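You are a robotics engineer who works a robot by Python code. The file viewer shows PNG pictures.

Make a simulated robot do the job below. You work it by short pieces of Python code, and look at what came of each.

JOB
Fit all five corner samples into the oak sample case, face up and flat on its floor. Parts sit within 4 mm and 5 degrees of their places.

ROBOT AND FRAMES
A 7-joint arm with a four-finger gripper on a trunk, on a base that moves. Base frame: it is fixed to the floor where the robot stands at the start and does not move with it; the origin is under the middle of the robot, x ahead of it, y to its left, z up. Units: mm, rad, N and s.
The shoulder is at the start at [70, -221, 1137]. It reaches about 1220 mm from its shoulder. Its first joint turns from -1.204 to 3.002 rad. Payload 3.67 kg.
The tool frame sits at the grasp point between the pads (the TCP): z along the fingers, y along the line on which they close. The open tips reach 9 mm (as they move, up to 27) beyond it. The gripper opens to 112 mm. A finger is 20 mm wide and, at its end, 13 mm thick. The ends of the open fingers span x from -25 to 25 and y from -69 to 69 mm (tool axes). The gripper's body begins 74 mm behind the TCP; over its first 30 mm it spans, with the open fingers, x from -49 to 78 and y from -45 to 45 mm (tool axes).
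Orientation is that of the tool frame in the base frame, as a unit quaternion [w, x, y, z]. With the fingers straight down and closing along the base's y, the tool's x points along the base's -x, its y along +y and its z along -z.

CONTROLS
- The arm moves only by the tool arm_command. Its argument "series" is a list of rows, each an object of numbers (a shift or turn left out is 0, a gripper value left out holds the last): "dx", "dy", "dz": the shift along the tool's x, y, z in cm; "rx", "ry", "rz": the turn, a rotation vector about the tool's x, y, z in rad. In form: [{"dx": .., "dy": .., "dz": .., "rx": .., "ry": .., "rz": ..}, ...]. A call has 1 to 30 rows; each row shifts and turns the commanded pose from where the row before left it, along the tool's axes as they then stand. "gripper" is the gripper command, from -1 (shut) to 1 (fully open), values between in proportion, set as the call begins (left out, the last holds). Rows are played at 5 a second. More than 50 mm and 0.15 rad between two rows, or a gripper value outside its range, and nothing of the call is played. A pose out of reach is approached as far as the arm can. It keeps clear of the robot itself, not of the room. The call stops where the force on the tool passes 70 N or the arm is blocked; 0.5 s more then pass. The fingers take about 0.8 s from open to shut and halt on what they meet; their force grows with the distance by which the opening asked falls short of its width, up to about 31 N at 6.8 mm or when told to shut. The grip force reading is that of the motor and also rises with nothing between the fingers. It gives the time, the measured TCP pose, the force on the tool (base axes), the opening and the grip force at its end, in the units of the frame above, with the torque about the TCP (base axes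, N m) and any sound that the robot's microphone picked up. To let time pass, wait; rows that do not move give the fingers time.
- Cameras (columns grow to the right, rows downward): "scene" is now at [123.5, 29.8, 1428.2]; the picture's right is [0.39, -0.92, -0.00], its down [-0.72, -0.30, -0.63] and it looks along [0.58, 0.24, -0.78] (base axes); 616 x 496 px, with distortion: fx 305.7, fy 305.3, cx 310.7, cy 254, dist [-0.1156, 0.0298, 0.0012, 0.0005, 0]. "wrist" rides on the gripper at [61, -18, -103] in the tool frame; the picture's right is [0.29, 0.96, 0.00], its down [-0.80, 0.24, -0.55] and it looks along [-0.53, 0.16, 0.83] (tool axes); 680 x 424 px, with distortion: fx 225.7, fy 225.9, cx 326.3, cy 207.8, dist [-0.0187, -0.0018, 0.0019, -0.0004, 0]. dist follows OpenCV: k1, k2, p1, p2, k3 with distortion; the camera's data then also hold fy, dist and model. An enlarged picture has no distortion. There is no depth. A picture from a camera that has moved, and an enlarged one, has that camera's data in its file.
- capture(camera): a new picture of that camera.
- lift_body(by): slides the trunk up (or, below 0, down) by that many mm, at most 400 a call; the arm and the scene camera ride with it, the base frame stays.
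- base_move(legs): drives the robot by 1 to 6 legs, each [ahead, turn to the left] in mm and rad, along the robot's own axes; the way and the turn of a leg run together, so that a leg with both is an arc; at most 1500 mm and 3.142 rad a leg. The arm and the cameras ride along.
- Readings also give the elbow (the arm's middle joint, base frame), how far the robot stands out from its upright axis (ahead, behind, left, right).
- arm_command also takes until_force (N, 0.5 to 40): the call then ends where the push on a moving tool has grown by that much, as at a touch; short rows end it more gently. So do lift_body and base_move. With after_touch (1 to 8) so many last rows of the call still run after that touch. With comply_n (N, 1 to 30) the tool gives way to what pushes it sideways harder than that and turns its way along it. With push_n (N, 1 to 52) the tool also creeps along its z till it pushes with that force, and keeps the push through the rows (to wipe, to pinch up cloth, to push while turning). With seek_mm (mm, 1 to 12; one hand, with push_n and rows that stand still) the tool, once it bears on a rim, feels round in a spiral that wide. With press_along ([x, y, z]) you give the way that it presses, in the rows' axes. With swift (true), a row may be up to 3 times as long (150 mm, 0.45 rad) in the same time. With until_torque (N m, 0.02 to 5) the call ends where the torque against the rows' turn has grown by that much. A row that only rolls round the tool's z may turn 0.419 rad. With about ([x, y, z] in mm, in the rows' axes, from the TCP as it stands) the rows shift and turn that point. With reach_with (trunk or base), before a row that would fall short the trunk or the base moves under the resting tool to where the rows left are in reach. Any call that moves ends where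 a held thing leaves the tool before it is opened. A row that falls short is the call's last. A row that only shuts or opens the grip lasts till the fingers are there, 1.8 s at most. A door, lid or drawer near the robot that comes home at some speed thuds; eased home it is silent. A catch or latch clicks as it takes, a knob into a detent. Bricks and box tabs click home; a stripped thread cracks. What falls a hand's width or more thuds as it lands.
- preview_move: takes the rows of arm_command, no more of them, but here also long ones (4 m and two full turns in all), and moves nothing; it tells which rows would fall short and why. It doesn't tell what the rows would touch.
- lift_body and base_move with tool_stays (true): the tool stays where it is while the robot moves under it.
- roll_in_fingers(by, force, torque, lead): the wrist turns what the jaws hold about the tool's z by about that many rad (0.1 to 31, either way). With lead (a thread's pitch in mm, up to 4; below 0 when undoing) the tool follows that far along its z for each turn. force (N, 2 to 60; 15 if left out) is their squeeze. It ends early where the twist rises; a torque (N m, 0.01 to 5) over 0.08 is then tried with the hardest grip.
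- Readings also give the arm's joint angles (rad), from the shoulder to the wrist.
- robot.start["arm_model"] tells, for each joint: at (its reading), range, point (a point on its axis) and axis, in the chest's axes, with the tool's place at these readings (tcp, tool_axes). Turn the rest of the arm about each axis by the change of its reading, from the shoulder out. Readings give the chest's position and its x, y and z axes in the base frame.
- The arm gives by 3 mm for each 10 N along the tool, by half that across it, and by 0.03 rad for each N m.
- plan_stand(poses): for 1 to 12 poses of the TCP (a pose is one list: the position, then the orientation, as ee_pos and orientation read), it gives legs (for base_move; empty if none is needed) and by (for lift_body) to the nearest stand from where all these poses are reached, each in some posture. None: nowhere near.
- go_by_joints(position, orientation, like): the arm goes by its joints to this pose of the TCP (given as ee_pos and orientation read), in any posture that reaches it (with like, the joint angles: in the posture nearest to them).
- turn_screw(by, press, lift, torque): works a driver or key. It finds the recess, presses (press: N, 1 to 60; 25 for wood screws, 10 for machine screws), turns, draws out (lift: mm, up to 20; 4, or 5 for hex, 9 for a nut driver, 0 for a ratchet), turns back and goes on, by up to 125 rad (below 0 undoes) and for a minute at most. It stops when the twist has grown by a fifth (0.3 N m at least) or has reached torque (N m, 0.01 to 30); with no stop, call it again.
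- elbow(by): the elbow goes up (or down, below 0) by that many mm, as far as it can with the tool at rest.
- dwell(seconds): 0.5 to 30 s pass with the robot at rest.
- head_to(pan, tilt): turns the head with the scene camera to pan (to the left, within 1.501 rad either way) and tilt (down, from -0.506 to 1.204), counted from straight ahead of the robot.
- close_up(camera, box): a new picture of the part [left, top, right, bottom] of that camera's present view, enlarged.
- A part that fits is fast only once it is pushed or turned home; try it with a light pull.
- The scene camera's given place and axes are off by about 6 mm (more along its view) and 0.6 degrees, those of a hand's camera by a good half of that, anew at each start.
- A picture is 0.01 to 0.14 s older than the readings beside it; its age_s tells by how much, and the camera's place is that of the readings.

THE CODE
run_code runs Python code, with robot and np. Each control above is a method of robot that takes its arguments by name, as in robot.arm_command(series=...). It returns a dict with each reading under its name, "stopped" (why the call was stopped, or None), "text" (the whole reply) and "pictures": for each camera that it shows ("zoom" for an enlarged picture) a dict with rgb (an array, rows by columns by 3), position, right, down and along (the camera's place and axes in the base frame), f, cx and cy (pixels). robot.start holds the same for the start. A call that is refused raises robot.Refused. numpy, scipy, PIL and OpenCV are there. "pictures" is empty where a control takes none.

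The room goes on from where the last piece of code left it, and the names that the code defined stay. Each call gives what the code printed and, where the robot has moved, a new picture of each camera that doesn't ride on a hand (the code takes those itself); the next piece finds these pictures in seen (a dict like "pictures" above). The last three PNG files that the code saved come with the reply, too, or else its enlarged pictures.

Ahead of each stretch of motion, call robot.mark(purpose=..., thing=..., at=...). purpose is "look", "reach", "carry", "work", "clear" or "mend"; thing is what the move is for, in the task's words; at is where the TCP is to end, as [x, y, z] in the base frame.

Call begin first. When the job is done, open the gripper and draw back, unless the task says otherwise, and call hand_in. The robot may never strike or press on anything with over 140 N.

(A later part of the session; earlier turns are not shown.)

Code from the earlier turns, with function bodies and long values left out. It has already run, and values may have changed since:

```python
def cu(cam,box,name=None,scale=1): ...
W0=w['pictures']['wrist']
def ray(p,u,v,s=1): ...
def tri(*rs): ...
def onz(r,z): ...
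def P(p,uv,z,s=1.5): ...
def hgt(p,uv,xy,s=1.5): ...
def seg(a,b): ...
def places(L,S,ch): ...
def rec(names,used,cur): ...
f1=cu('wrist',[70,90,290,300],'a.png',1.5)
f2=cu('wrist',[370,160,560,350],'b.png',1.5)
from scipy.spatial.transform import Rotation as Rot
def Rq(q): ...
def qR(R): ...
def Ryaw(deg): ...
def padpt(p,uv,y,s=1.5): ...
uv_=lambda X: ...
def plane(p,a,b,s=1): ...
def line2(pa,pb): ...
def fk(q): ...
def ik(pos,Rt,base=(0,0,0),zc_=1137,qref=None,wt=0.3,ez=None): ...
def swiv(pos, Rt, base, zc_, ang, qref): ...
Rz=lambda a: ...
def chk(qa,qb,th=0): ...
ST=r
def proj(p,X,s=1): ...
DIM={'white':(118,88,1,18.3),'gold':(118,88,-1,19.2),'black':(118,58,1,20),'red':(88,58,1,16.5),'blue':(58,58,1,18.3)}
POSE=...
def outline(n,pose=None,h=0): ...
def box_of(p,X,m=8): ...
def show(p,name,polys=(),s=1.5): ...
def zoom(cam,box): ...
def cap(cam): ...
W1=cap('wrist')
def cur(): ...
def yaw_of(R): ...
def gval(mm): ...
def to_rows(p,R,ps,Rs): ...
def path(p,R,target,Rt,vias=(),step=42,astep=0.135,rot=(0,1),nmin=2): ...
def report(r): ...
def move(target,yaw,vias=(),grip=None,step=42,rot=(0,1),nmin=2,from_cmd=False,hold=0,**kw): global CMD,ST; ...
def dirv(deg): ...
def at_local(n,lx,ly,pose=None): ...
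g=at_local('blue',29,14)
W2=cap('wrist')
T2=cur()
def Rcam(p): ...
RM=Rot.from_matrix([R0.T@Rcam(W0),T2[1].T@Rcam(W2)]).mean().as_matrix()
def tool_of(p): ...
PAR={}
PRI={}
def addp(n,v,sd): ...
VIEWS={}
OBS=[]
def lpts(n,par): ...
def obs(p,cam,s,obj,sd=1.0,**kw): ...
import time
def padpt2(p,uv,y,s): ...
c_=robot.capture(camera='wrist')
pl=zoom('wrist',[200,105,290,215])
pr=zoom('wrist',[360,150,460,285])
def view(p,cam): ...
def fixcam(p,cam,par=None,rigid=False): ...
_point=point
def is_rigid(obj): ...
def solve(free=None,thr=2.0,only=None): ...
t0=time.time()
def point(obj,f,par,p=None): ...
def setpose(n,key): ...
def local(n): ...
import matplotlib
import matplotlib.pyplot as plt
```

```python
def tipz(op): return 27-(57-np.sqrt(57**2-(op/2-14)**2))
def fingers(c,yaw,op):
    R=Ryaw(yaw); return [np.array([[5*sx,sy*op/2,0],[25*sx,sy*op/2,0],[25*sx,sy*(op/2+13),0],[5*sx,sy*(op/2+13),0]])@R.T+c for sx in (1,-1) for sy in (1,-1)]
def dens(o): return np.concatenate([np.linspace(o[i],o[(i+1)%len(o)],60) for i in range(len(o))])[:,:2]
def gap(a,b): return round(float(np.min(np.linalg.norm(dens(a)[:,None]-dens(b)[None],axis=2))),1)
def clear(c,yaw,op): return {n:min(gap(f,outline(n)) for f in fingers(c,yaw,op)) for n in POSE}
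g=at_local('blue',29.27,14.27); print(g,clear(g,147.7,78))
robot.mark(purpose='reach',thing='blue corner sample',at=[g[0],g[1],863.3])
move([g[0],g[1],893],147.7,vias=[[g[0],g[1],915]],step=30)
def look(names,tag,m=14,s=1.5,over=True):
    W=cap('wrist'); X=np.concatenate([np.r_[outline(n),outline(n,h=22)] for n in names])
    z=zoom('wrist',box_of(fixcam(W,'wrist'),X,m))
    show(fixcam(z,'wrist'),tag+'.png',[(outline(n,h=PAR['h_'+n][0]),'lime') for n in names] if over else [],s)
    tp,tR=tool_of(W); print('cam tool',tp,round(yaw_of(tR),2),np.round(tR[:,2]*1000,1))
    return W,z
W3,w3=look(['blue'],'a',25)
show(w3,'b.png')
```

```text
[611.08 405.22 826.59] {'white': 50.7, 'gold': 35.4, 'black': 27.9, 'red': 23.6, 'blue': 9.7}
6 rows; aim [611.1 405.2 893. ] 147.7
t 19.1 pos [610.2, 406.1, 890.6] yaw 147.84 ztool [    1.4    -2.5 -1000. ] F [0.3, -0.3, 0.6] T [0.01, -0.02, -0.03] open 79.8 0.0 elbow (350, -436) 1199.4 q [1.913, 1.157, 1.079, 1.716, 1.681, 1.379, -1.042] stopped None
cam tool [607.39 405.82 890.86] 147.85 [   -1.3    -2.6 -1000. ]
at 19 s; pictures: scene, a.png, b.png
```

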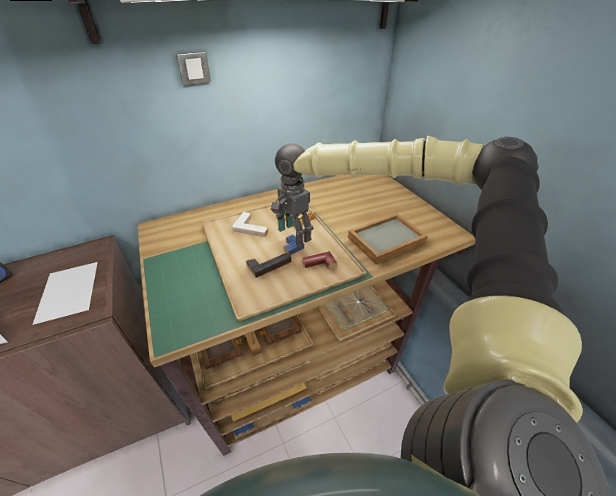

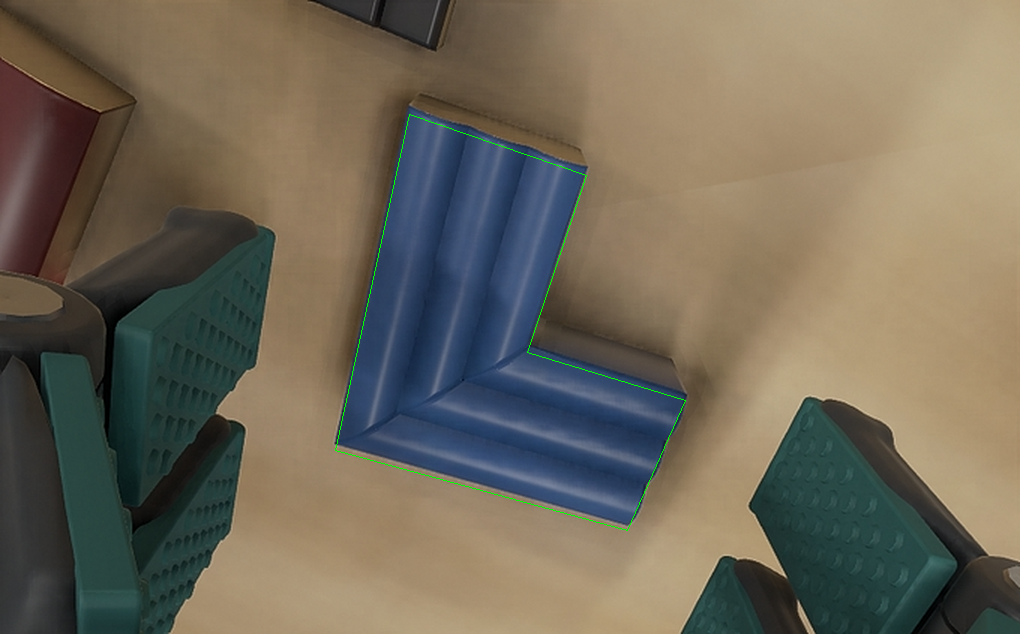

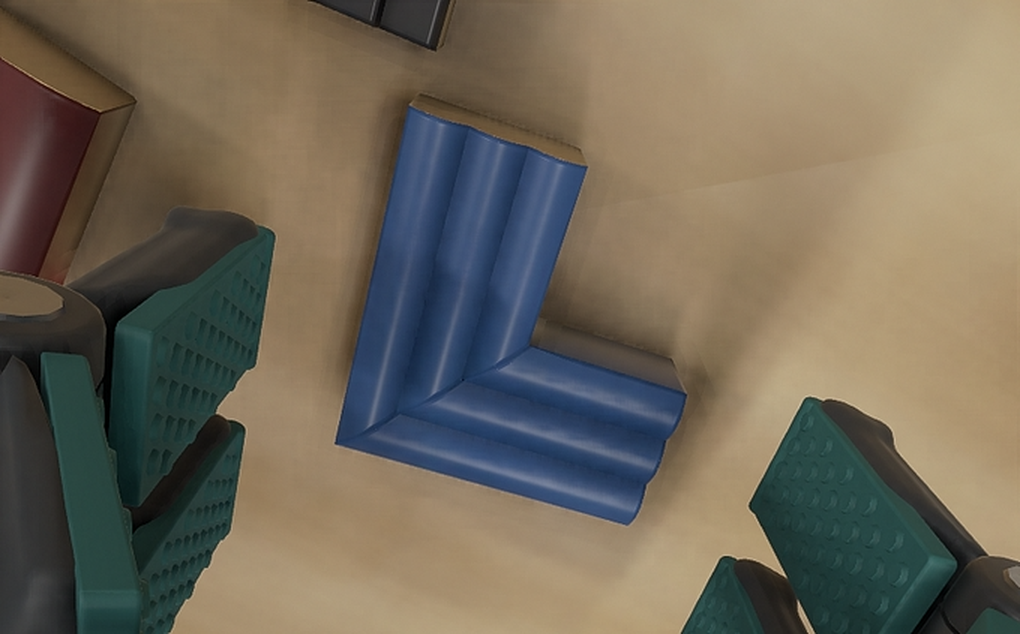

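```python
obs(w3,'wrist',1.5,'blue1',_0t=(335,444),_1t=(629,526),_2t=(687,393),_3t=(531,346),_4t=(587,166),_5t=(409,106),_5b=(419,94),_4b=(581,149),_2b=(672,358))
obs(w3,'wrist',1.5,'red0',_1b=(136,101),_1t=(99,113))
solve(only=['wrist','tray','wc','blue1','h_blue','case','tip79.8'],thr=3)
def true_tool(p):
    q=fixcam(p,'wrist'); r=fixcam(p,'wrist',rigid=True); tp,tR=tool_of(p)
    dR=Rcam(q)@Rcam(r).T; return q['position']+dR@(tp-r['position']), dR@tR
def tt(p):
    tp,tR=true_tool(p); print('true tool',tp,round(yaw_of(tR),2),np.round(tR[:,2]*1000,1)); return tp,tR
for p in (W0,W2,W3): print(tool_of(p)[0]); tt(p)
setpose('blue','blue1'); print(at_local('blue',29.27,14.27),POSE['blue'])
```

```text
rms 0.85
  off scene black0 0t [200. 531.] [-4.3   3.63]
  off scene red0 3b [543. 450.] [ 4.52 -0.17]
  off wrist tip111.7 0Rb [562. 240.] [ -2.79 -12.29]
wrist [ 0.15  1.55 -0.61 -0.11 -0.07 -0.44] +- [0.18 0.33 0.93 0.09 0.07 0.06]
tray [826.59] +- [0.95]
wc [28.6  29.99] +- [0.09 0.03]
case [743.05 135.59 839.74 -40.73] +- [0.67 0.62 1.02 0.09]
h_blue [18.34 17.92] +- [0.25 0.29]
blue1 [607.01 373.01  57.79] +- [0.62 0.45 0.11]
tip79.8 [20.84] +- [0.51]
[ 442.05 -376.61 1046.06]
true tool [ 441.63 -376.79 1045.66] -179.95 [   -0.5     1.  -1000. ]
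[686.29 363.37 914.85]
true tool [686.22 363.58 915.44] 147.43 [   -2.2    -1.4 -1000. ]
[607.39 405.82 890.86]
true tool [607.94 405.59 890.76] 147.81 [   -0.7    -2.6 -1000. ]
[610.54 405.38 826.59] [np.float64(607.0103886734513), np.float64(373.0134849087723), np.float64(826.5902699289707), np.float64(57.785344919346784)]
at 19 s; pictures: none, as the robot has not moved
```

```python
CY=147.7   # commanded yaw, tracked
def rel(d,dyaw=0,vias=(),tilt=None,step=42,rot=(0,1),nmin=2,hold=0,grip=None,**kw):
    # shift the commanded pose by d (base axes) and dyaw
    global ST,CY
    R=Ryaw(CY); Rt=Ryaw(CY+dyaw)
    if tilt is not None: Rt=Rot.from_rotvec(tilt).as_matrix()@Rt
    ps,Rs=path(np.zeros(3),R,d,Rt,vias,step,rot=rot,nmin=nmin)
    rows=to_rows(np.zeros(3),R,ps,Rs)+[{'dx':0.0}]*hold
    if grip is not None: kw['gripper']=grip
    ST=robot.arm_command(series=rows,**kw); CY+=dyaw
    print(len(rows),'rows; d',np.round(d,1),round(dyaw,2)); report(ST); return ST
def grip(mm,n=1):
    global ST
    ST=robot.arm_command(series=[{'dx':0.0}]*n,gripper=gval(mm)); report(ST); return ST
def camtool():
    W=cap('wrist'); tp,tR=tool_of(W); print('cam tool',tp,round(yaw_of(tR),2),np.round(tR[:,2]*1000,1)); return W
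tp,tR=true_tool(W3); g=at_local('blue',29.3,14.3); g[2]=863.2
rel(g-tp,0,vias=[np.r_[(g-tp)[:2],-5]],step=12)
W4=camtool(); print('want',g)
```

```text
4 rows; d [  2.6  -0.2 -27.6] 0
t 20.1 pos [611.1, 402.9, 864.1] yaw 147.84 ztool [    1.4    -2.5 -1000. ] F [-0.3, -0.4, 1.4] T [0.01, -0.02, 0.01] open 79.8 0.0 elbow (351, -438) 1195.1 q [1.885, 1.154, 1.061, 1.709, 1.669, 1.339, -1.045] stopped None
cam tool [610.64 404.26 866.04] 147.78 [   -1.6    -2.4 -1000. ]
want [610.53 405.43 863.2 ]
at 20 s; pictures: scene
```

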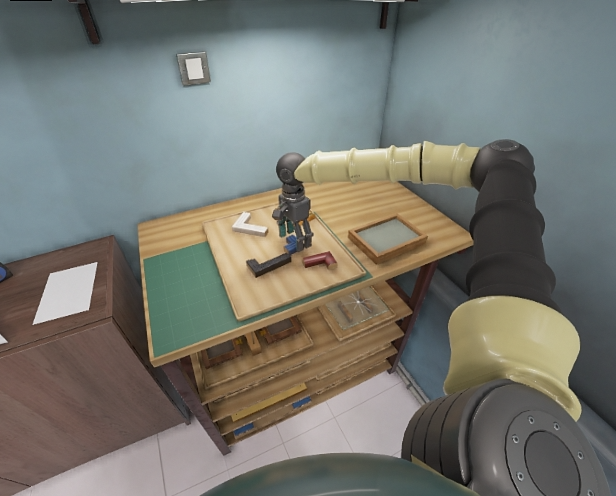

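```python
print(ST['chest position'],ST['chest axes'])
W4,w4=look(['blue'],'a',20)
show(w4,'b.png')
s4=zoom('scene',[272,215,322,256]); show(s4,'c.png')
```

```text
[-181.7, 34.7, 1136.4] [[0.5207, 0.8537, -0.0003], [-0.8537, 0.5207, 0.0009], [0.0009, -0.0003, 1.0]]
cam tool [610.64 404.26 866.04] 147.78 [   -1.6    -2.4 -1000. ]
at 20 s; pictures: a.png, b.png, c.png
```

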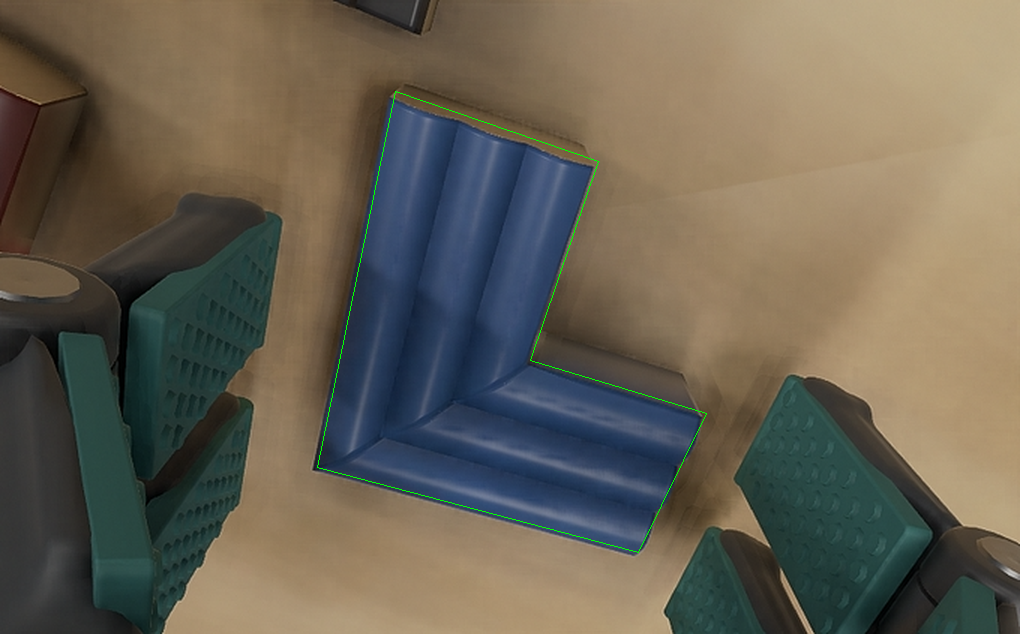

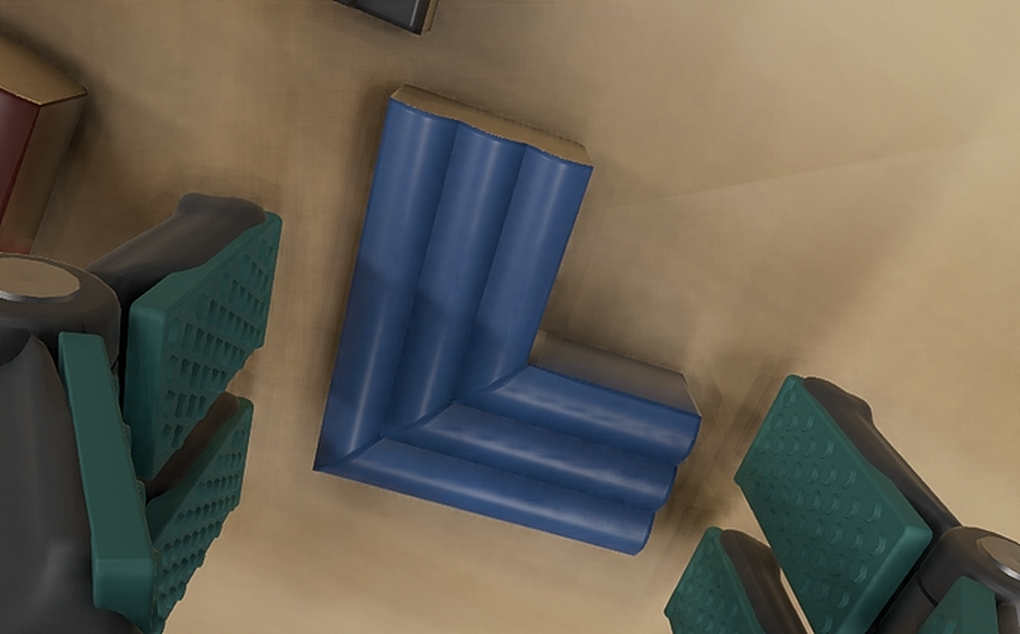

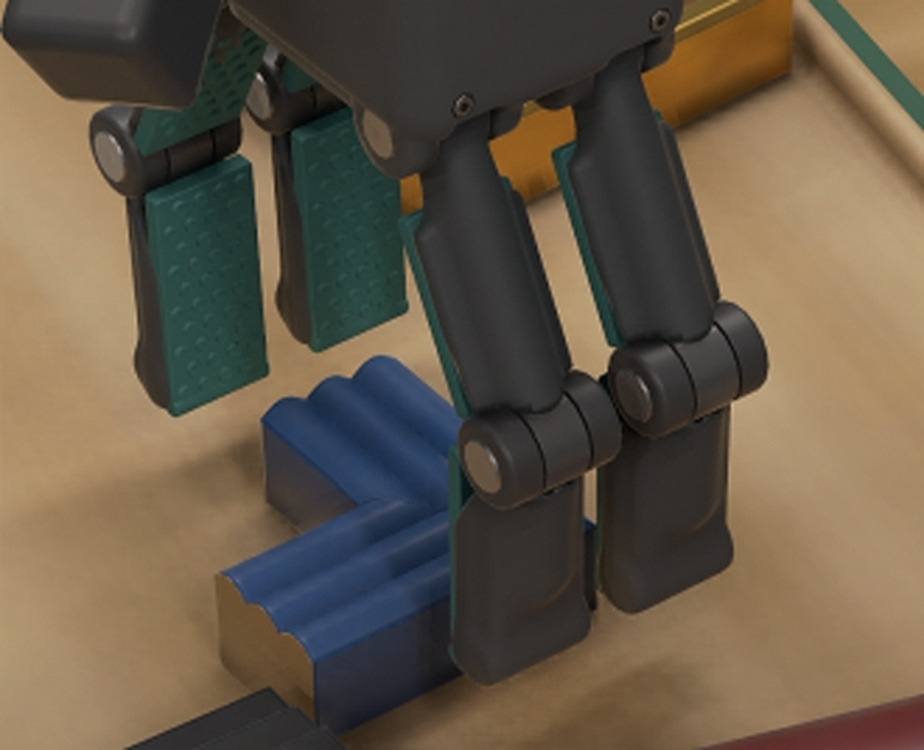

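```python
obs(w4,'wrist',1.5,'blue1',_0t=(313,470),_1t=(636,556),_2t=(702,416),_3t=(529,364),_4t=(593,167),_5t=(390,96),_5b=(404,84),_4b=(584,146),_2b=(683,373))
obs(w4,'wrist',1.5,'red0',_1b=(87,93),_1t=(40,105))
solve(only=['wrist','tray','wc','blue1','h_blue','case','tip79.8'],thr=3)
tp,tR=tt(W4); setpose('blue','blue1'); g=at_local('blue',29.3,14.3); g[2]=PAR['tray'][0]+11.3+25.0
print(g-tp)
rel(g-tp,0,step=12)
W5=camtool()
grip(50,2)
W5=cap('wrist'); w5=zoom('wrist',box_of(fixcam(W5,'wrist'),np.r_[outline('blue'),outline('blue',h=22)],20)); show(w5,'a.png'); camtool()
s5=zoom('scene',[272,215,322,256]); show(s5,'b.png')
```

```text
rms 0.83
  off scene black0 0t [200. 531.] [-4.29  3.66]
  off wrist tip111.7 0Rb [562. 240.] [ -2.78 -12.35]
wrist [ 0.16  1.54 -0.63 -0.12 -0.07 -0.43] +- [0.18 0.33 0.93 0.09 0.07 0.06]
tray [826.67] +- [0.92]
wc [28.63 29.98] +- [0.08 0.03]
case [743.13 135.33 839.87 -40.74] +- [0.64 0.58 1.01 0.09]
h_blue [18.32 17.98] +- [0.23 0.26]
blue1 [607.14 372.77  57.79] +- [0.57 0.38 0.1 ]
tip79.8 [20.85] +- [0.51]
true tool [610.36 404.73 865.92] 147.77 [   -1.7    -2.1 -1000. ]
[ 0.3   0.45 -2.95]
2 rows; d [ 0.3  0.4 -3. ] 0
t 20.9 pos [611.3, 404.3, 860.2] yaw 147.84 ztool [    1.4    -2.5 -1000. ] F [0.4, -0.2, 0.2] T [-0.03, -0.01, 0.01] open 79.8 0.1 elbow (352, -438) 1194.4 q [1.881, 1.152, 1.059, 1.707, 1.667, 1.333, -1.045] stopped None
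cam tool [610.95 404.15 863.05] 147.84 [   -1.7    -3.1 -1000. ]
t 21.9 pos [611.4, 404.8, 860.7] yaw 147.84 ztool [    1.4    -2.5 -1000. ] F [1.1, 0.6, 1.1] T [0.0, 0.03, -0.02] open 58.9 25.7 elbow (352, -438) 1194.4 q [1.881, 1.152, 1.059, 1.705, 1.669, 1.333, -1.045] stopped None
mean force [-0.07, 0.25, 0.8]
cam tool [610.43 405.05 862.49] 147.86 [   -1.9    -0.4 -1000. ]
at 22 s; pictures: scene, a.png, b.png
```

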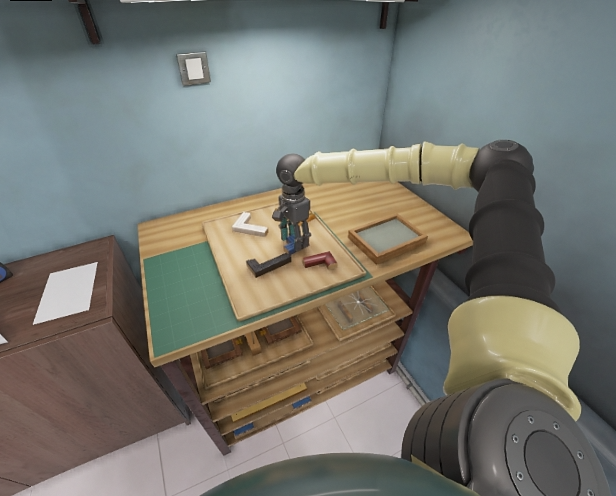

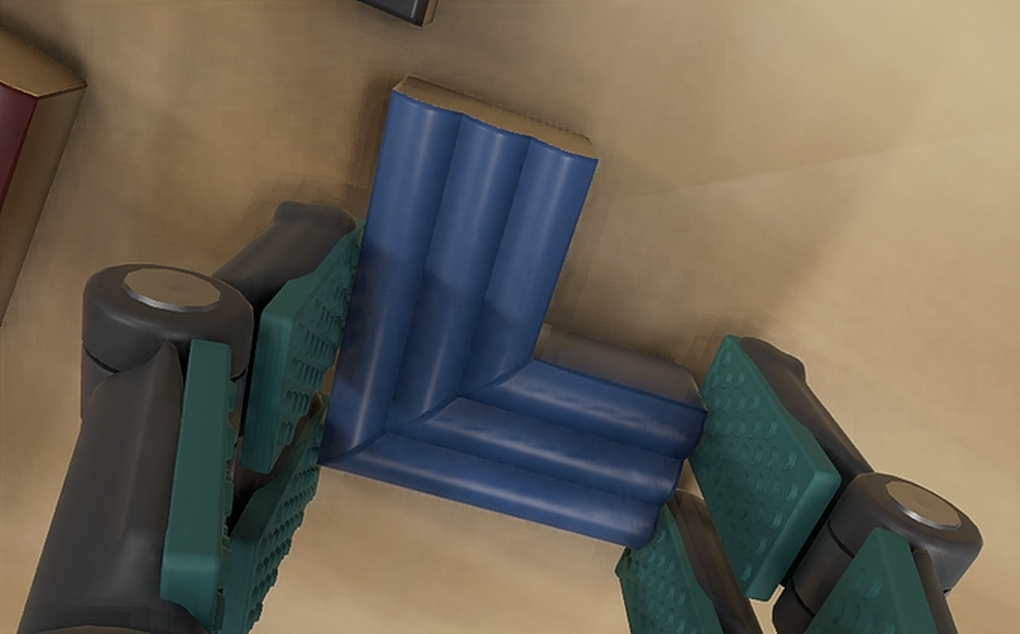

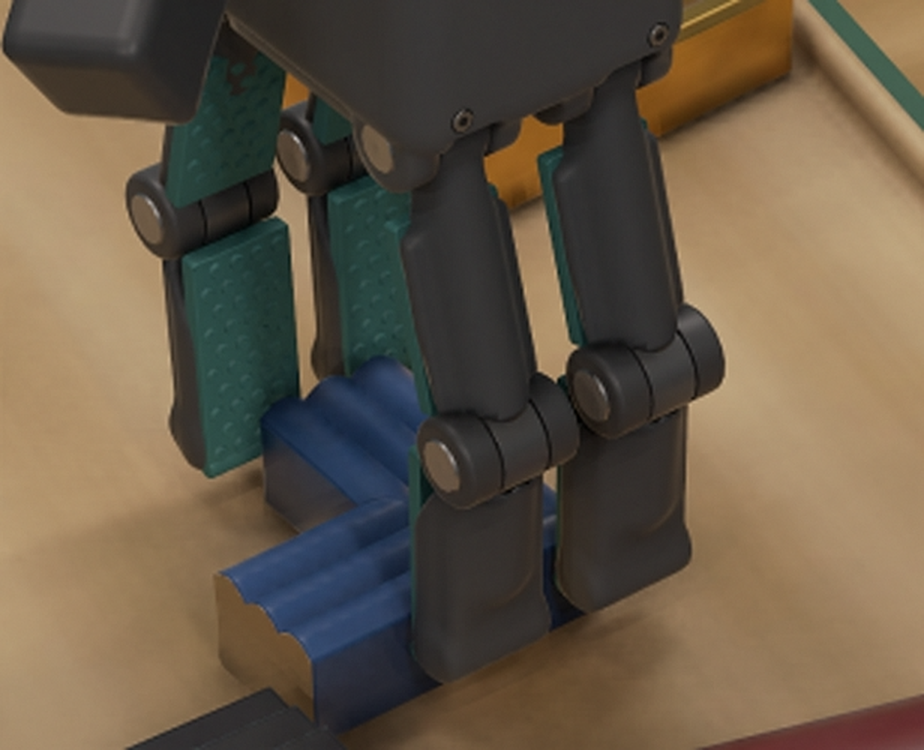

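```python
TGT={'gold':((0,0),90,(-1.4,-1.4)),'white':((5,3),180,(1.4,1.4)),'black':((1,2),0,(0,.25)),'red':((3,1),180,(-.4,-.9)),'blue':((4,0),0,(.5,-1.0))}
def case2w(l):
    x,y,z,a=PAR['case']; l=np.array(l,float); return np.array([x,y,z])+l[0]*dirv(a)+l[1]*dirv(a+90)
def w2case(X):
    x,y,z,a=PAR['case']; return (np.array(X)-[x,y,z])@Rz(np.radians(a))
def target(n,off=None):
    (i,j),ang,o=TGT[n]; o=o if off is None else off; w_=PAR['wc'][0]
    l=np.array([-75+30*i+o[0],-45+30*j+o[1],0])-w_/2*(dirv(ang)+DIM[n][2]*dirv(ang+90))
    return list(case2w(l))+[PAR['case'][3]+ang]
def wrap(a): return (a+180)%360-180
def case_poly(k='i'): return np.array([point('case','%d%s'%(i,k),PAR) for i in range(4)])
def carry(tp,goal,dyaw,top,step=42):
    d=goal-tp
    return rel(d,dyaw,vias=[[0,0,top-tp[2]],[0,0,top-tp[2]],[d[0],d[1],top-tp[2]],[d[0],d[1],top-tp[2]]],rot=(0.1,0.88),step=step)
tp=np.array([610.6,404.9,862.8]); T=target('blue'); goal=at_local('blue',29.3,14.3,T); print(T,goal)
robot.mark(purpose='carry',thing='blue corner sample',at=[goal[0],goal[1],goal[2]+38])
goal[2]+=36.2+13+6
carry(tp,goal,wrap(T[3]-POSE['blue'][3]),945)
W6=camtool()
X=np.r_[outline('blue',T),outline('blue',T,h=40)]
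w6=zoom('wrist',box_of(fixcam(W6,'wrist'),X,35)); show(w6,'a.png',s=2)
show(fixcam(W6,'wrist'),'b.png',[(case_poly(),'red'),(case_poly('f'),'red'),(outline('blue',T),'lime')],2)
s6=zoom('scene',[342,205,434,270]); show(s6,'c.png',s=2)
```

```text
[np.float64(727.4028740227806), np.float64(69.27753313214049), np.float64(839.874215851438), np.float64(-40.73724158033033)] [758.94  60.99 839.87]
19 rows; d [ 148.3 -343.9   32.3] -98.52
t 26.8 pos [761.4, 60.6, 896.6] yaw 48.93 ztool [    4.5    -0.2 -1000. ] F [-0.7, -0.4, 0.3] T [-0.02, 0.04, -0.01] open 58.9 25.4 elbow (105, -555) 1097.9 q [2.101, 1.733, 1.108, 1.73, 1.477, 1.644, 0.18] stopped None
cam tool [759.79  61.19 896.45] 48.98 [    3.4    -0.7 -1000. ]
at 27 s; pictures: scene, a.png, b.png, c.png
```

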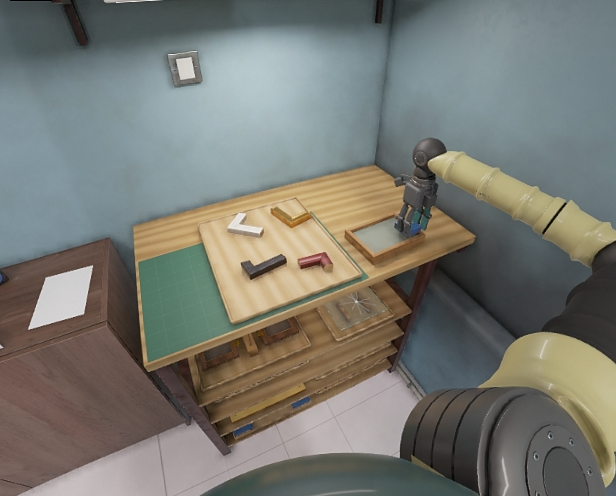

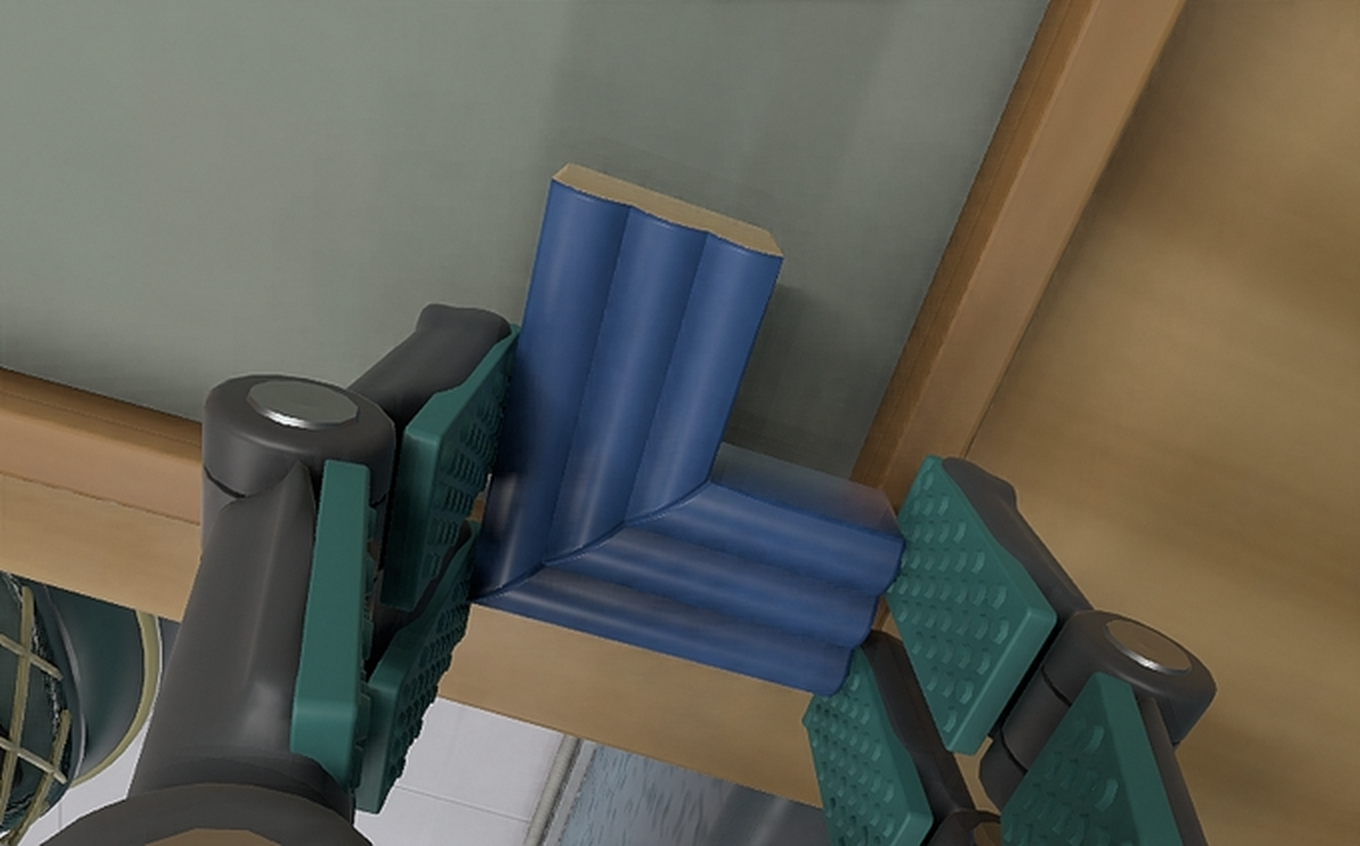

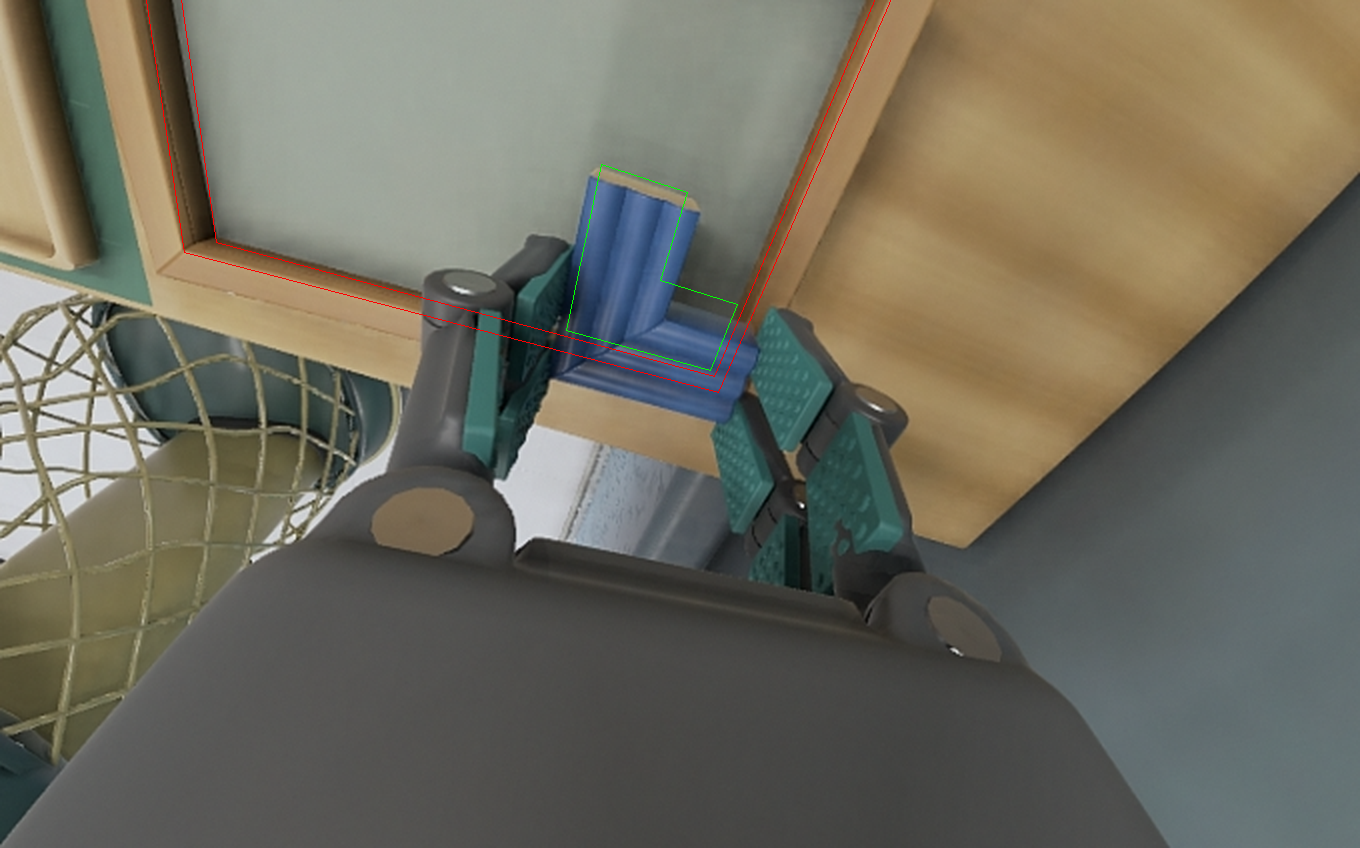

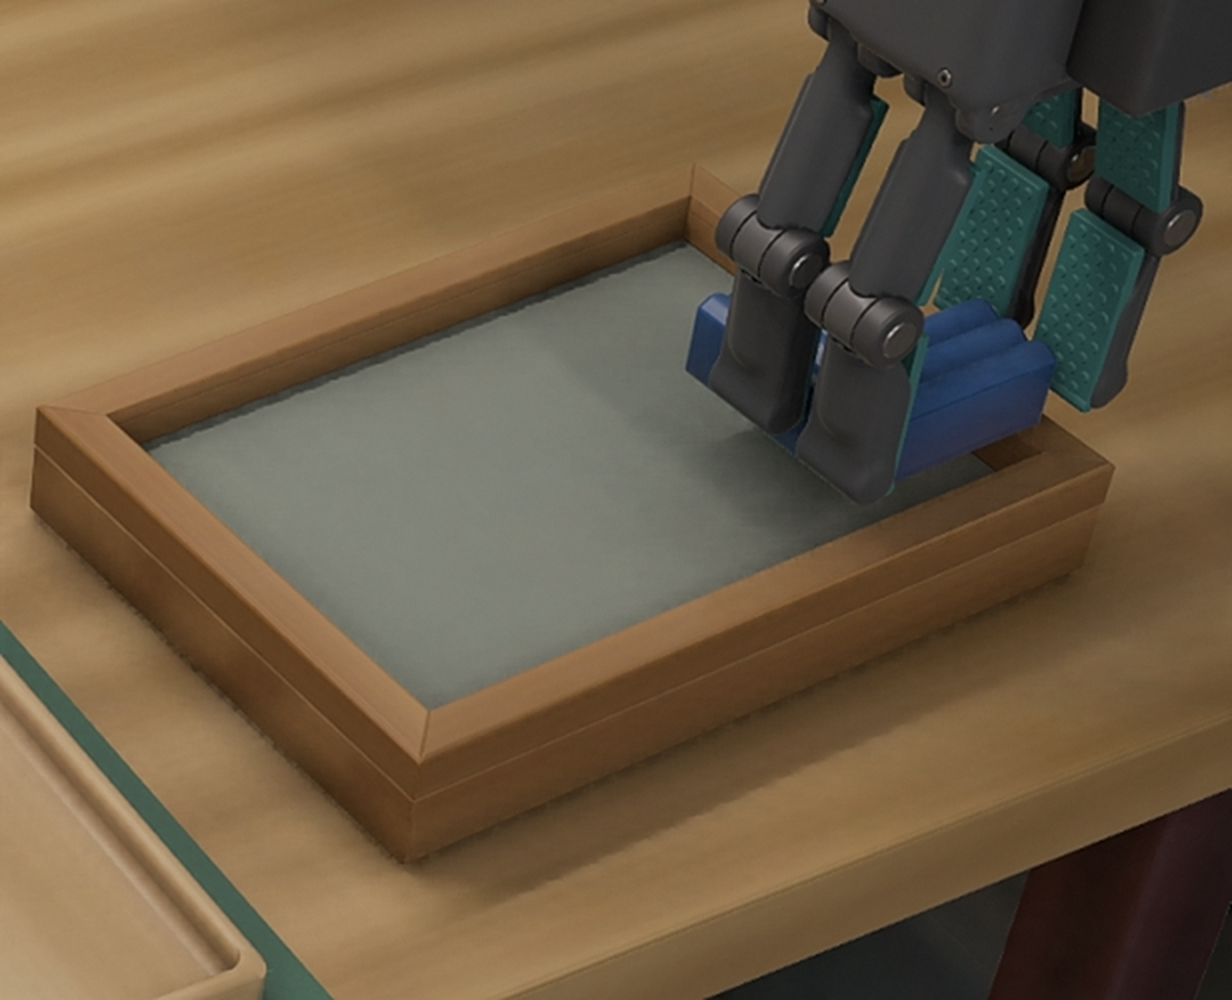

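```python
import inspect
def resid(q,obj,f,uv,par,p,s):
    if '_' in f:
        a,b=f.split('_')[:2]; A=point(obj,a,par,p); B=point(obj,b,par,p)
        n=np.cross(A-q['position'],B-q['position']); n/=np.linalg.norm(n)
        x=((uv[0]+.5)/s-.5-q['cx'])/q['f']; y=((uv[1]+.5)/s-.5-q['cy'])/q['f']
        nr,nd,na=n@q['right'],n@q['down'],n@q['along']
        return np.array([(na+x*nr+y*nd)/np.hypot(nr,nd)*q['f']*s,0])
    return proj(q,point(obj,f,par,p),s)[0]-uv
def solve(free=None,thr=3.0,only=None):
    names=[n for n in PAR if free is None or n in free]; idx=np.cumsum([0]+[len(PAR[n]) for n in names])
    O=[o for o in OBS if free is None or o[3] in free or view(o[0],o[1]) in free]
    def un(x):
        par=dict(PAR); par.update({n:x[idx[i]:idx[i+1]] for i,n in enumerate(names)}); return par
    keys=[(o[1],view(o[0],o[1]),o[3]) for o in O]
    def dep(n,k):
        if n in('wrist','scene') or n in VIEWS: return n in k[:2]
        if n=='pad': return k[2].startswith('tip')
        if n=='cdim': return k[2]=='case'
        if n=='case': return k[2]=='case' or k[2][-1] in 'CDE'
        if n in('wc','tray'): return k[2]!='case' and not k[2].startswith('tip')
        if n.startswith('h_'): return k[2][:-1]==n[2:]
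        return n==k[2]
    DEP={n:[j for j,k in enumerate(keys) if dep(n,k)] for n in names}
    def ro(par,js):
        out=np.zeros((len(js),2)); cc={}
        for m,j in enumerate(js):
            p,cam,s,obj,f,uv,sd=O[j]; k=(id(p),is_rigid(obj))
            if k not in cc: cc[k]=fixcam(p,cam,par,k[1])
            out[m]=resid(cc[k],obj,f,uv,par,p,s)/(1.5*sd)
        return out
    m0=np.concatenate([PRI[n][0] for n in names]); sp=np.concatenate([PRI[n][1] for n in names])
    x=np.concatenate([PAR[n] for n in names])
    for it in range(8):
        r=ro(un(x),range(len(O))); J=np.zeros((len(O),2,len(x)))
        for i,n in enumerate(names):
            js=DEP[n]
            for c in range(idx[i],idx[i+1]):
                x2=x.copy(); x2[c]+=1e-3
                if js: J[js,:,c]=(ro(un(x2),js)-r[js])/1e-3
        w_=1/np.sqrt(1+(r**2).sum(1)/6); A=(J*w_[:,None,None]).reshape(-1,len(x)); b=(r*w_[:,None]).ravel()
        H=A.T@A+np.diag(1/sp**2); dx=-np.linalg.solve(H,A.T@b+(x-m0)/sp**2); x=x+dx
        if np.abs(dx).max()<0.02: break
    PAR.update(un(x)); sd=np.sqrt(np.diag(np.linalg.inv(H))); r=ro(PAR,range(len(O))); print('rms',np.sqrt((r**2).mean()).round(2))
    for o,e in zip(O,r):
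        if np.linalg.norm(e)>thr: print('  off',o[1],o[3],o[4],o[5],e*1.5*o[6])
    for i,n in enumerate(names):
        if n not in VIEWS and (only is None or n in only): print(n,PAR[n],'+-',sd[idx[i]:idx[i+1]])
def line(p,cam,s,obj,f,*pts,sd=1.0):
    view(p,cam)
    for uv in pts: OBS.append((p,cam,s,obj,f,np.array(uv,float),sd))
w6b=zoom('wrist',[30,0,220,170]); show(w6b,'a.png',s=2)
```

```text
at 27 s; pictures: a.png
```

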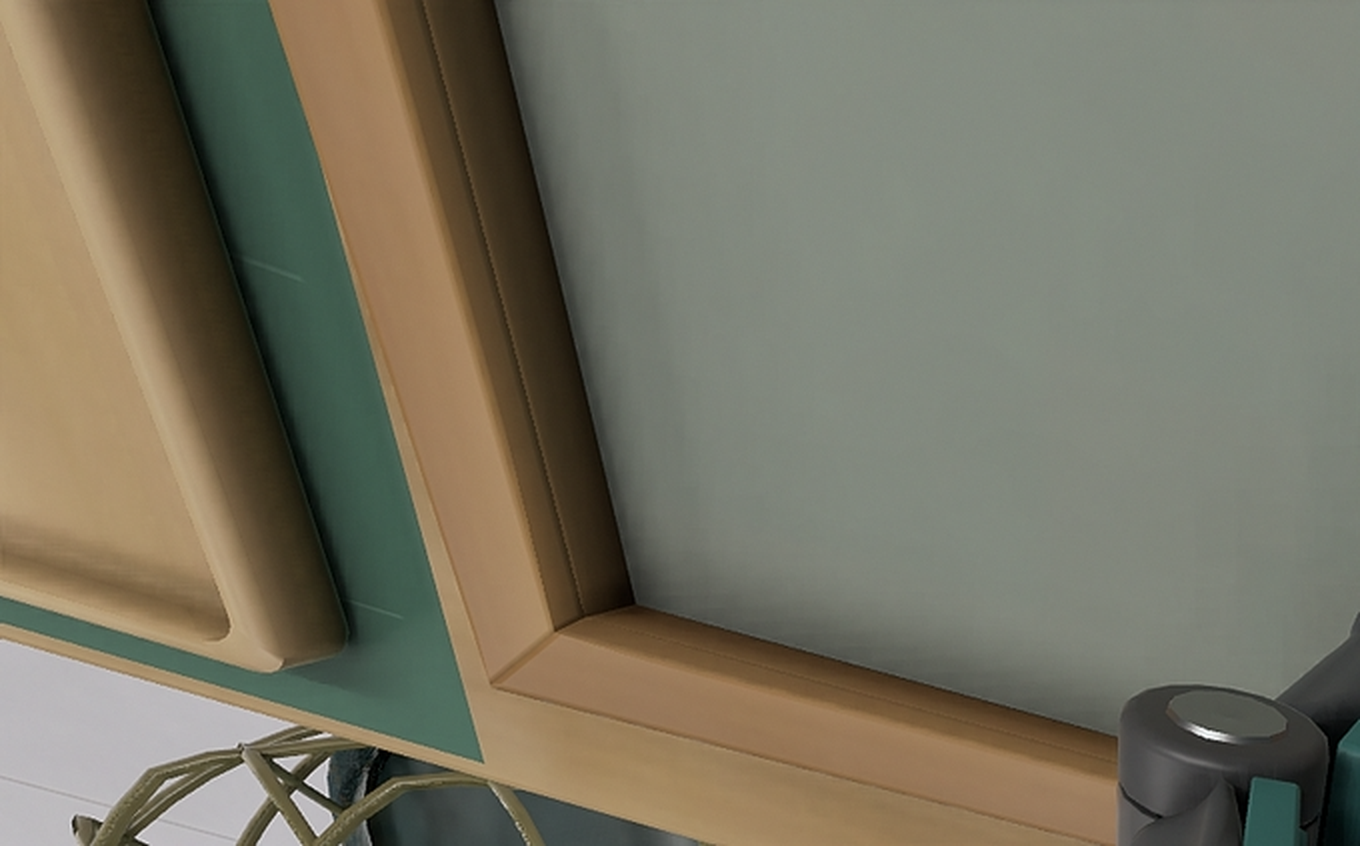

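```python
addp('blueH',[-14.3,29.3,-36.0,-90,0,0],[3,3,.7,3,1,1])
obs(w6,'wrist',2,'blueH',1.2,_0t=(470,601),_1t=(833,696),_2t=(904,539),_3t=(708,481),_4t=(783,257),_5t=(552,179),_5b=(568,162),_4b=(769,232),_2b=(882,491),_3b=(721,441))
line(w6,'wrist',2,'case','1f_2f',(1047,0),(851,478)); line(w6,'wrist',2,'case','1o_2o',(1187,0),(968,456),sd=1.5)
line(w6,'wrist',2,'case','0f_1f',(0,368),(200,420)); line(w6,'wrist',2,'case','0o_1o',(0,474),(198,523),sd=1.5)
obs(w6b,'wrist',2,'case',1.2,_0f=(635,604),_0i=(558,630),_0o=(490,686))
line(w6b,'wrist',2,'case','0f_3f',(496,0)); line(w6b,'wrist',2,'case','0f_1f',(1116,736)); line(w6b,'wrist',2,'case','0o_3o',(269,0),sd=1.5)
obs(s6,'scene',2,'case',1.3,_0o=(421,760),_1o=(1115,466),_2o=(694,163),_3o=(36,408),_0i=(429,710),_2i=(691,196),_3i=(107,415),_2f=(686,242),_0b=(408,863),_3b=(30,507))
solve(only=['wrist','scene','tray','wc','blueH','case','cdim'])
def held_pose(n,W):
    tp,tR=true_tool(W); v=PAR[n+'H']; F=np.diag([1,-1,-1.])
    Rw=tR@F@Rot.from_euler('ZXY',v[3:],degrees=True).as_matrix(); return tp+tR@F@v[:3],Rw
def plan_place(n,W,off=None):
    tp,tR=tt(W); c,Rw=held_pose(n,W); T=target(n,off); dy=wrap(T[3]-yaw_of(Rw))
    L=np.c_[lpts(n,PAR),np.zeros(6)]; X=L@Rw.T+c
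    print('outline now (case frame)\n',w2case(X).T,'\n target\n',w2case(outline(n,T)).T)
    X2=(X-tp)@Rz(np.radians(dy)).T+tp; d=(outline(n,T)-X2).mean(0)
    print('need d',d,'in case axes',d@Rz(np.radians(PAR['case'][3])),'dyaw',round(dy,2),'tilt',Rw[:,2]*57.3); return d,dy
d,dy=plan_place('blue',W6)
```

```text
rms 1.01
  off scene black0 0t [200. 531.] [-4.67  3.77]
  off scene red0 3b [543. 450.] [ 4.72 -0.4 ]
  off wrist tip111.7 0Rb [562. 240.] [ -2.79 -12.45]
  off wrist blueH 3b [721. 441.] [-16.2   -4.57]
  off wrist case 1f_2f [1047.    0.] [-7.88  0.  ]
wrist [ 0.12  1.68 -0.64 -0.09 -0.05 -0.43] +- [0.17 0.3  0.61 0.08 0.07 0.06]
scene [-2.89  1.35  0.82  0.08  0.03 -0.39] +- [1.22 1.11 1.2  0.07 0.08 0.06]
tray [826.67] +- [0.65]
wc [28.56 29.98] +- [0.07 0.03]
case [743.07 136.   839.08 -40.72] +- [0.41 0.45 0.68 0.08]
cdim [184.27 124.68  11.98  13.49  17.98] +- [0.38 0.3  0.12 0.23 0.32]
blueH [-14.32  29.28 -36.26 -89.91   0.09   0.37] +- [0.34 0.21 0.56 0.18 0.46 0.42]
true tool [759.65  60.72 897.2 ] 48.98 [    3.1    -1.  -1000. ]
outline now (case frame)
 [[ 32.43  90.97  91.08  61.1   61.21  32.64]
 [-60.36 -60.58 -32.02 -31.91  -1.93  -1.82]
 [ 21.75  21.55  21.63  21.73  21.82  21.91]] 
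 target
 [[ 31.22  89.76  89.76  59.78  59.78  31.22]
 [-60.28 -60.28 -31.72 -31.72  -1.74  -1.74]
 [  0.     0.     0.     0.     0.     0.  ]]
need d [ -0.83   0.97 -21.73] in case axes [ -1.26   0.19 -21.73] dyaw 0.21 tilt [ 0.04 -0.25 57.3 ]
at 27 s; pictures: none, as the robot has not moved
```

```python
def lower(d,dyaw,fast,slow,force=3,fine=1.0):
    # sideways correction first, then `fast` mm down, then `slow` mm in fine rows
    global ST,CY
    R=Ryaw(CY); Rt=Ryaw(CY+dyaw); n=max(1,int(np.ceil((fast-1)/4)))
    zs=list(np.linspace(1,fast,n+1))+list(fast+fine*np.arange(1,int(round(slow/fine))+1))
    ps=[np.array([d[0],d[1],-z]) for z in zs]
    rows=to_rows(np.zeros(3),R,ps,[Rt]*len(ps))
    ST=robot.arm_command(series=rows,until_force=force); CY+=dyaw; report(ST); print(ST['text'].split('\n')[0:2]); return ST
lower(d,dy,14,8)
W7=camtool()
w7=zoom('wrist',box_of(fixcam(W7,'wrist'),np.r_[outline('blue',target('blue')),outline('blue',target('blue'),h=22)],45)); show(w7,'a.png',s=2)
w7b=zoom('wrist',[0,0,220,170]); show(w7b,'b.png',s=2)
s7=zoom('scene',[372,200,434,255]); show(s7,'c.png',s=1.5)
```

```text
t 29.0 pos [760.7, 62.4, 879.3] yaw 49.44 ztool [    1.8     0.8 -1000. ] F [0.6, -0.3, 0.3] T [0.01, 0.05, -0.03] open 58.9 25.4 elbow (104, -558) 1095.4 q [2.091, 1.731, 1.08, 1.719, 1.478, 1.604, 0.166] stopped stopped in row 9: the force on the tool changed by as much as was asked; the commanded pose now lies on the row's line, as far along as the tool got
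['time: 29.0', 'ee_pos: [760.7, 62.4, 879.3]']
cam tool [760.6   63.32 880.43] 49.51 [    2.1     2.  -1000. ]
at 29 s; pictures: scene, a.png, b.png, c.png
```

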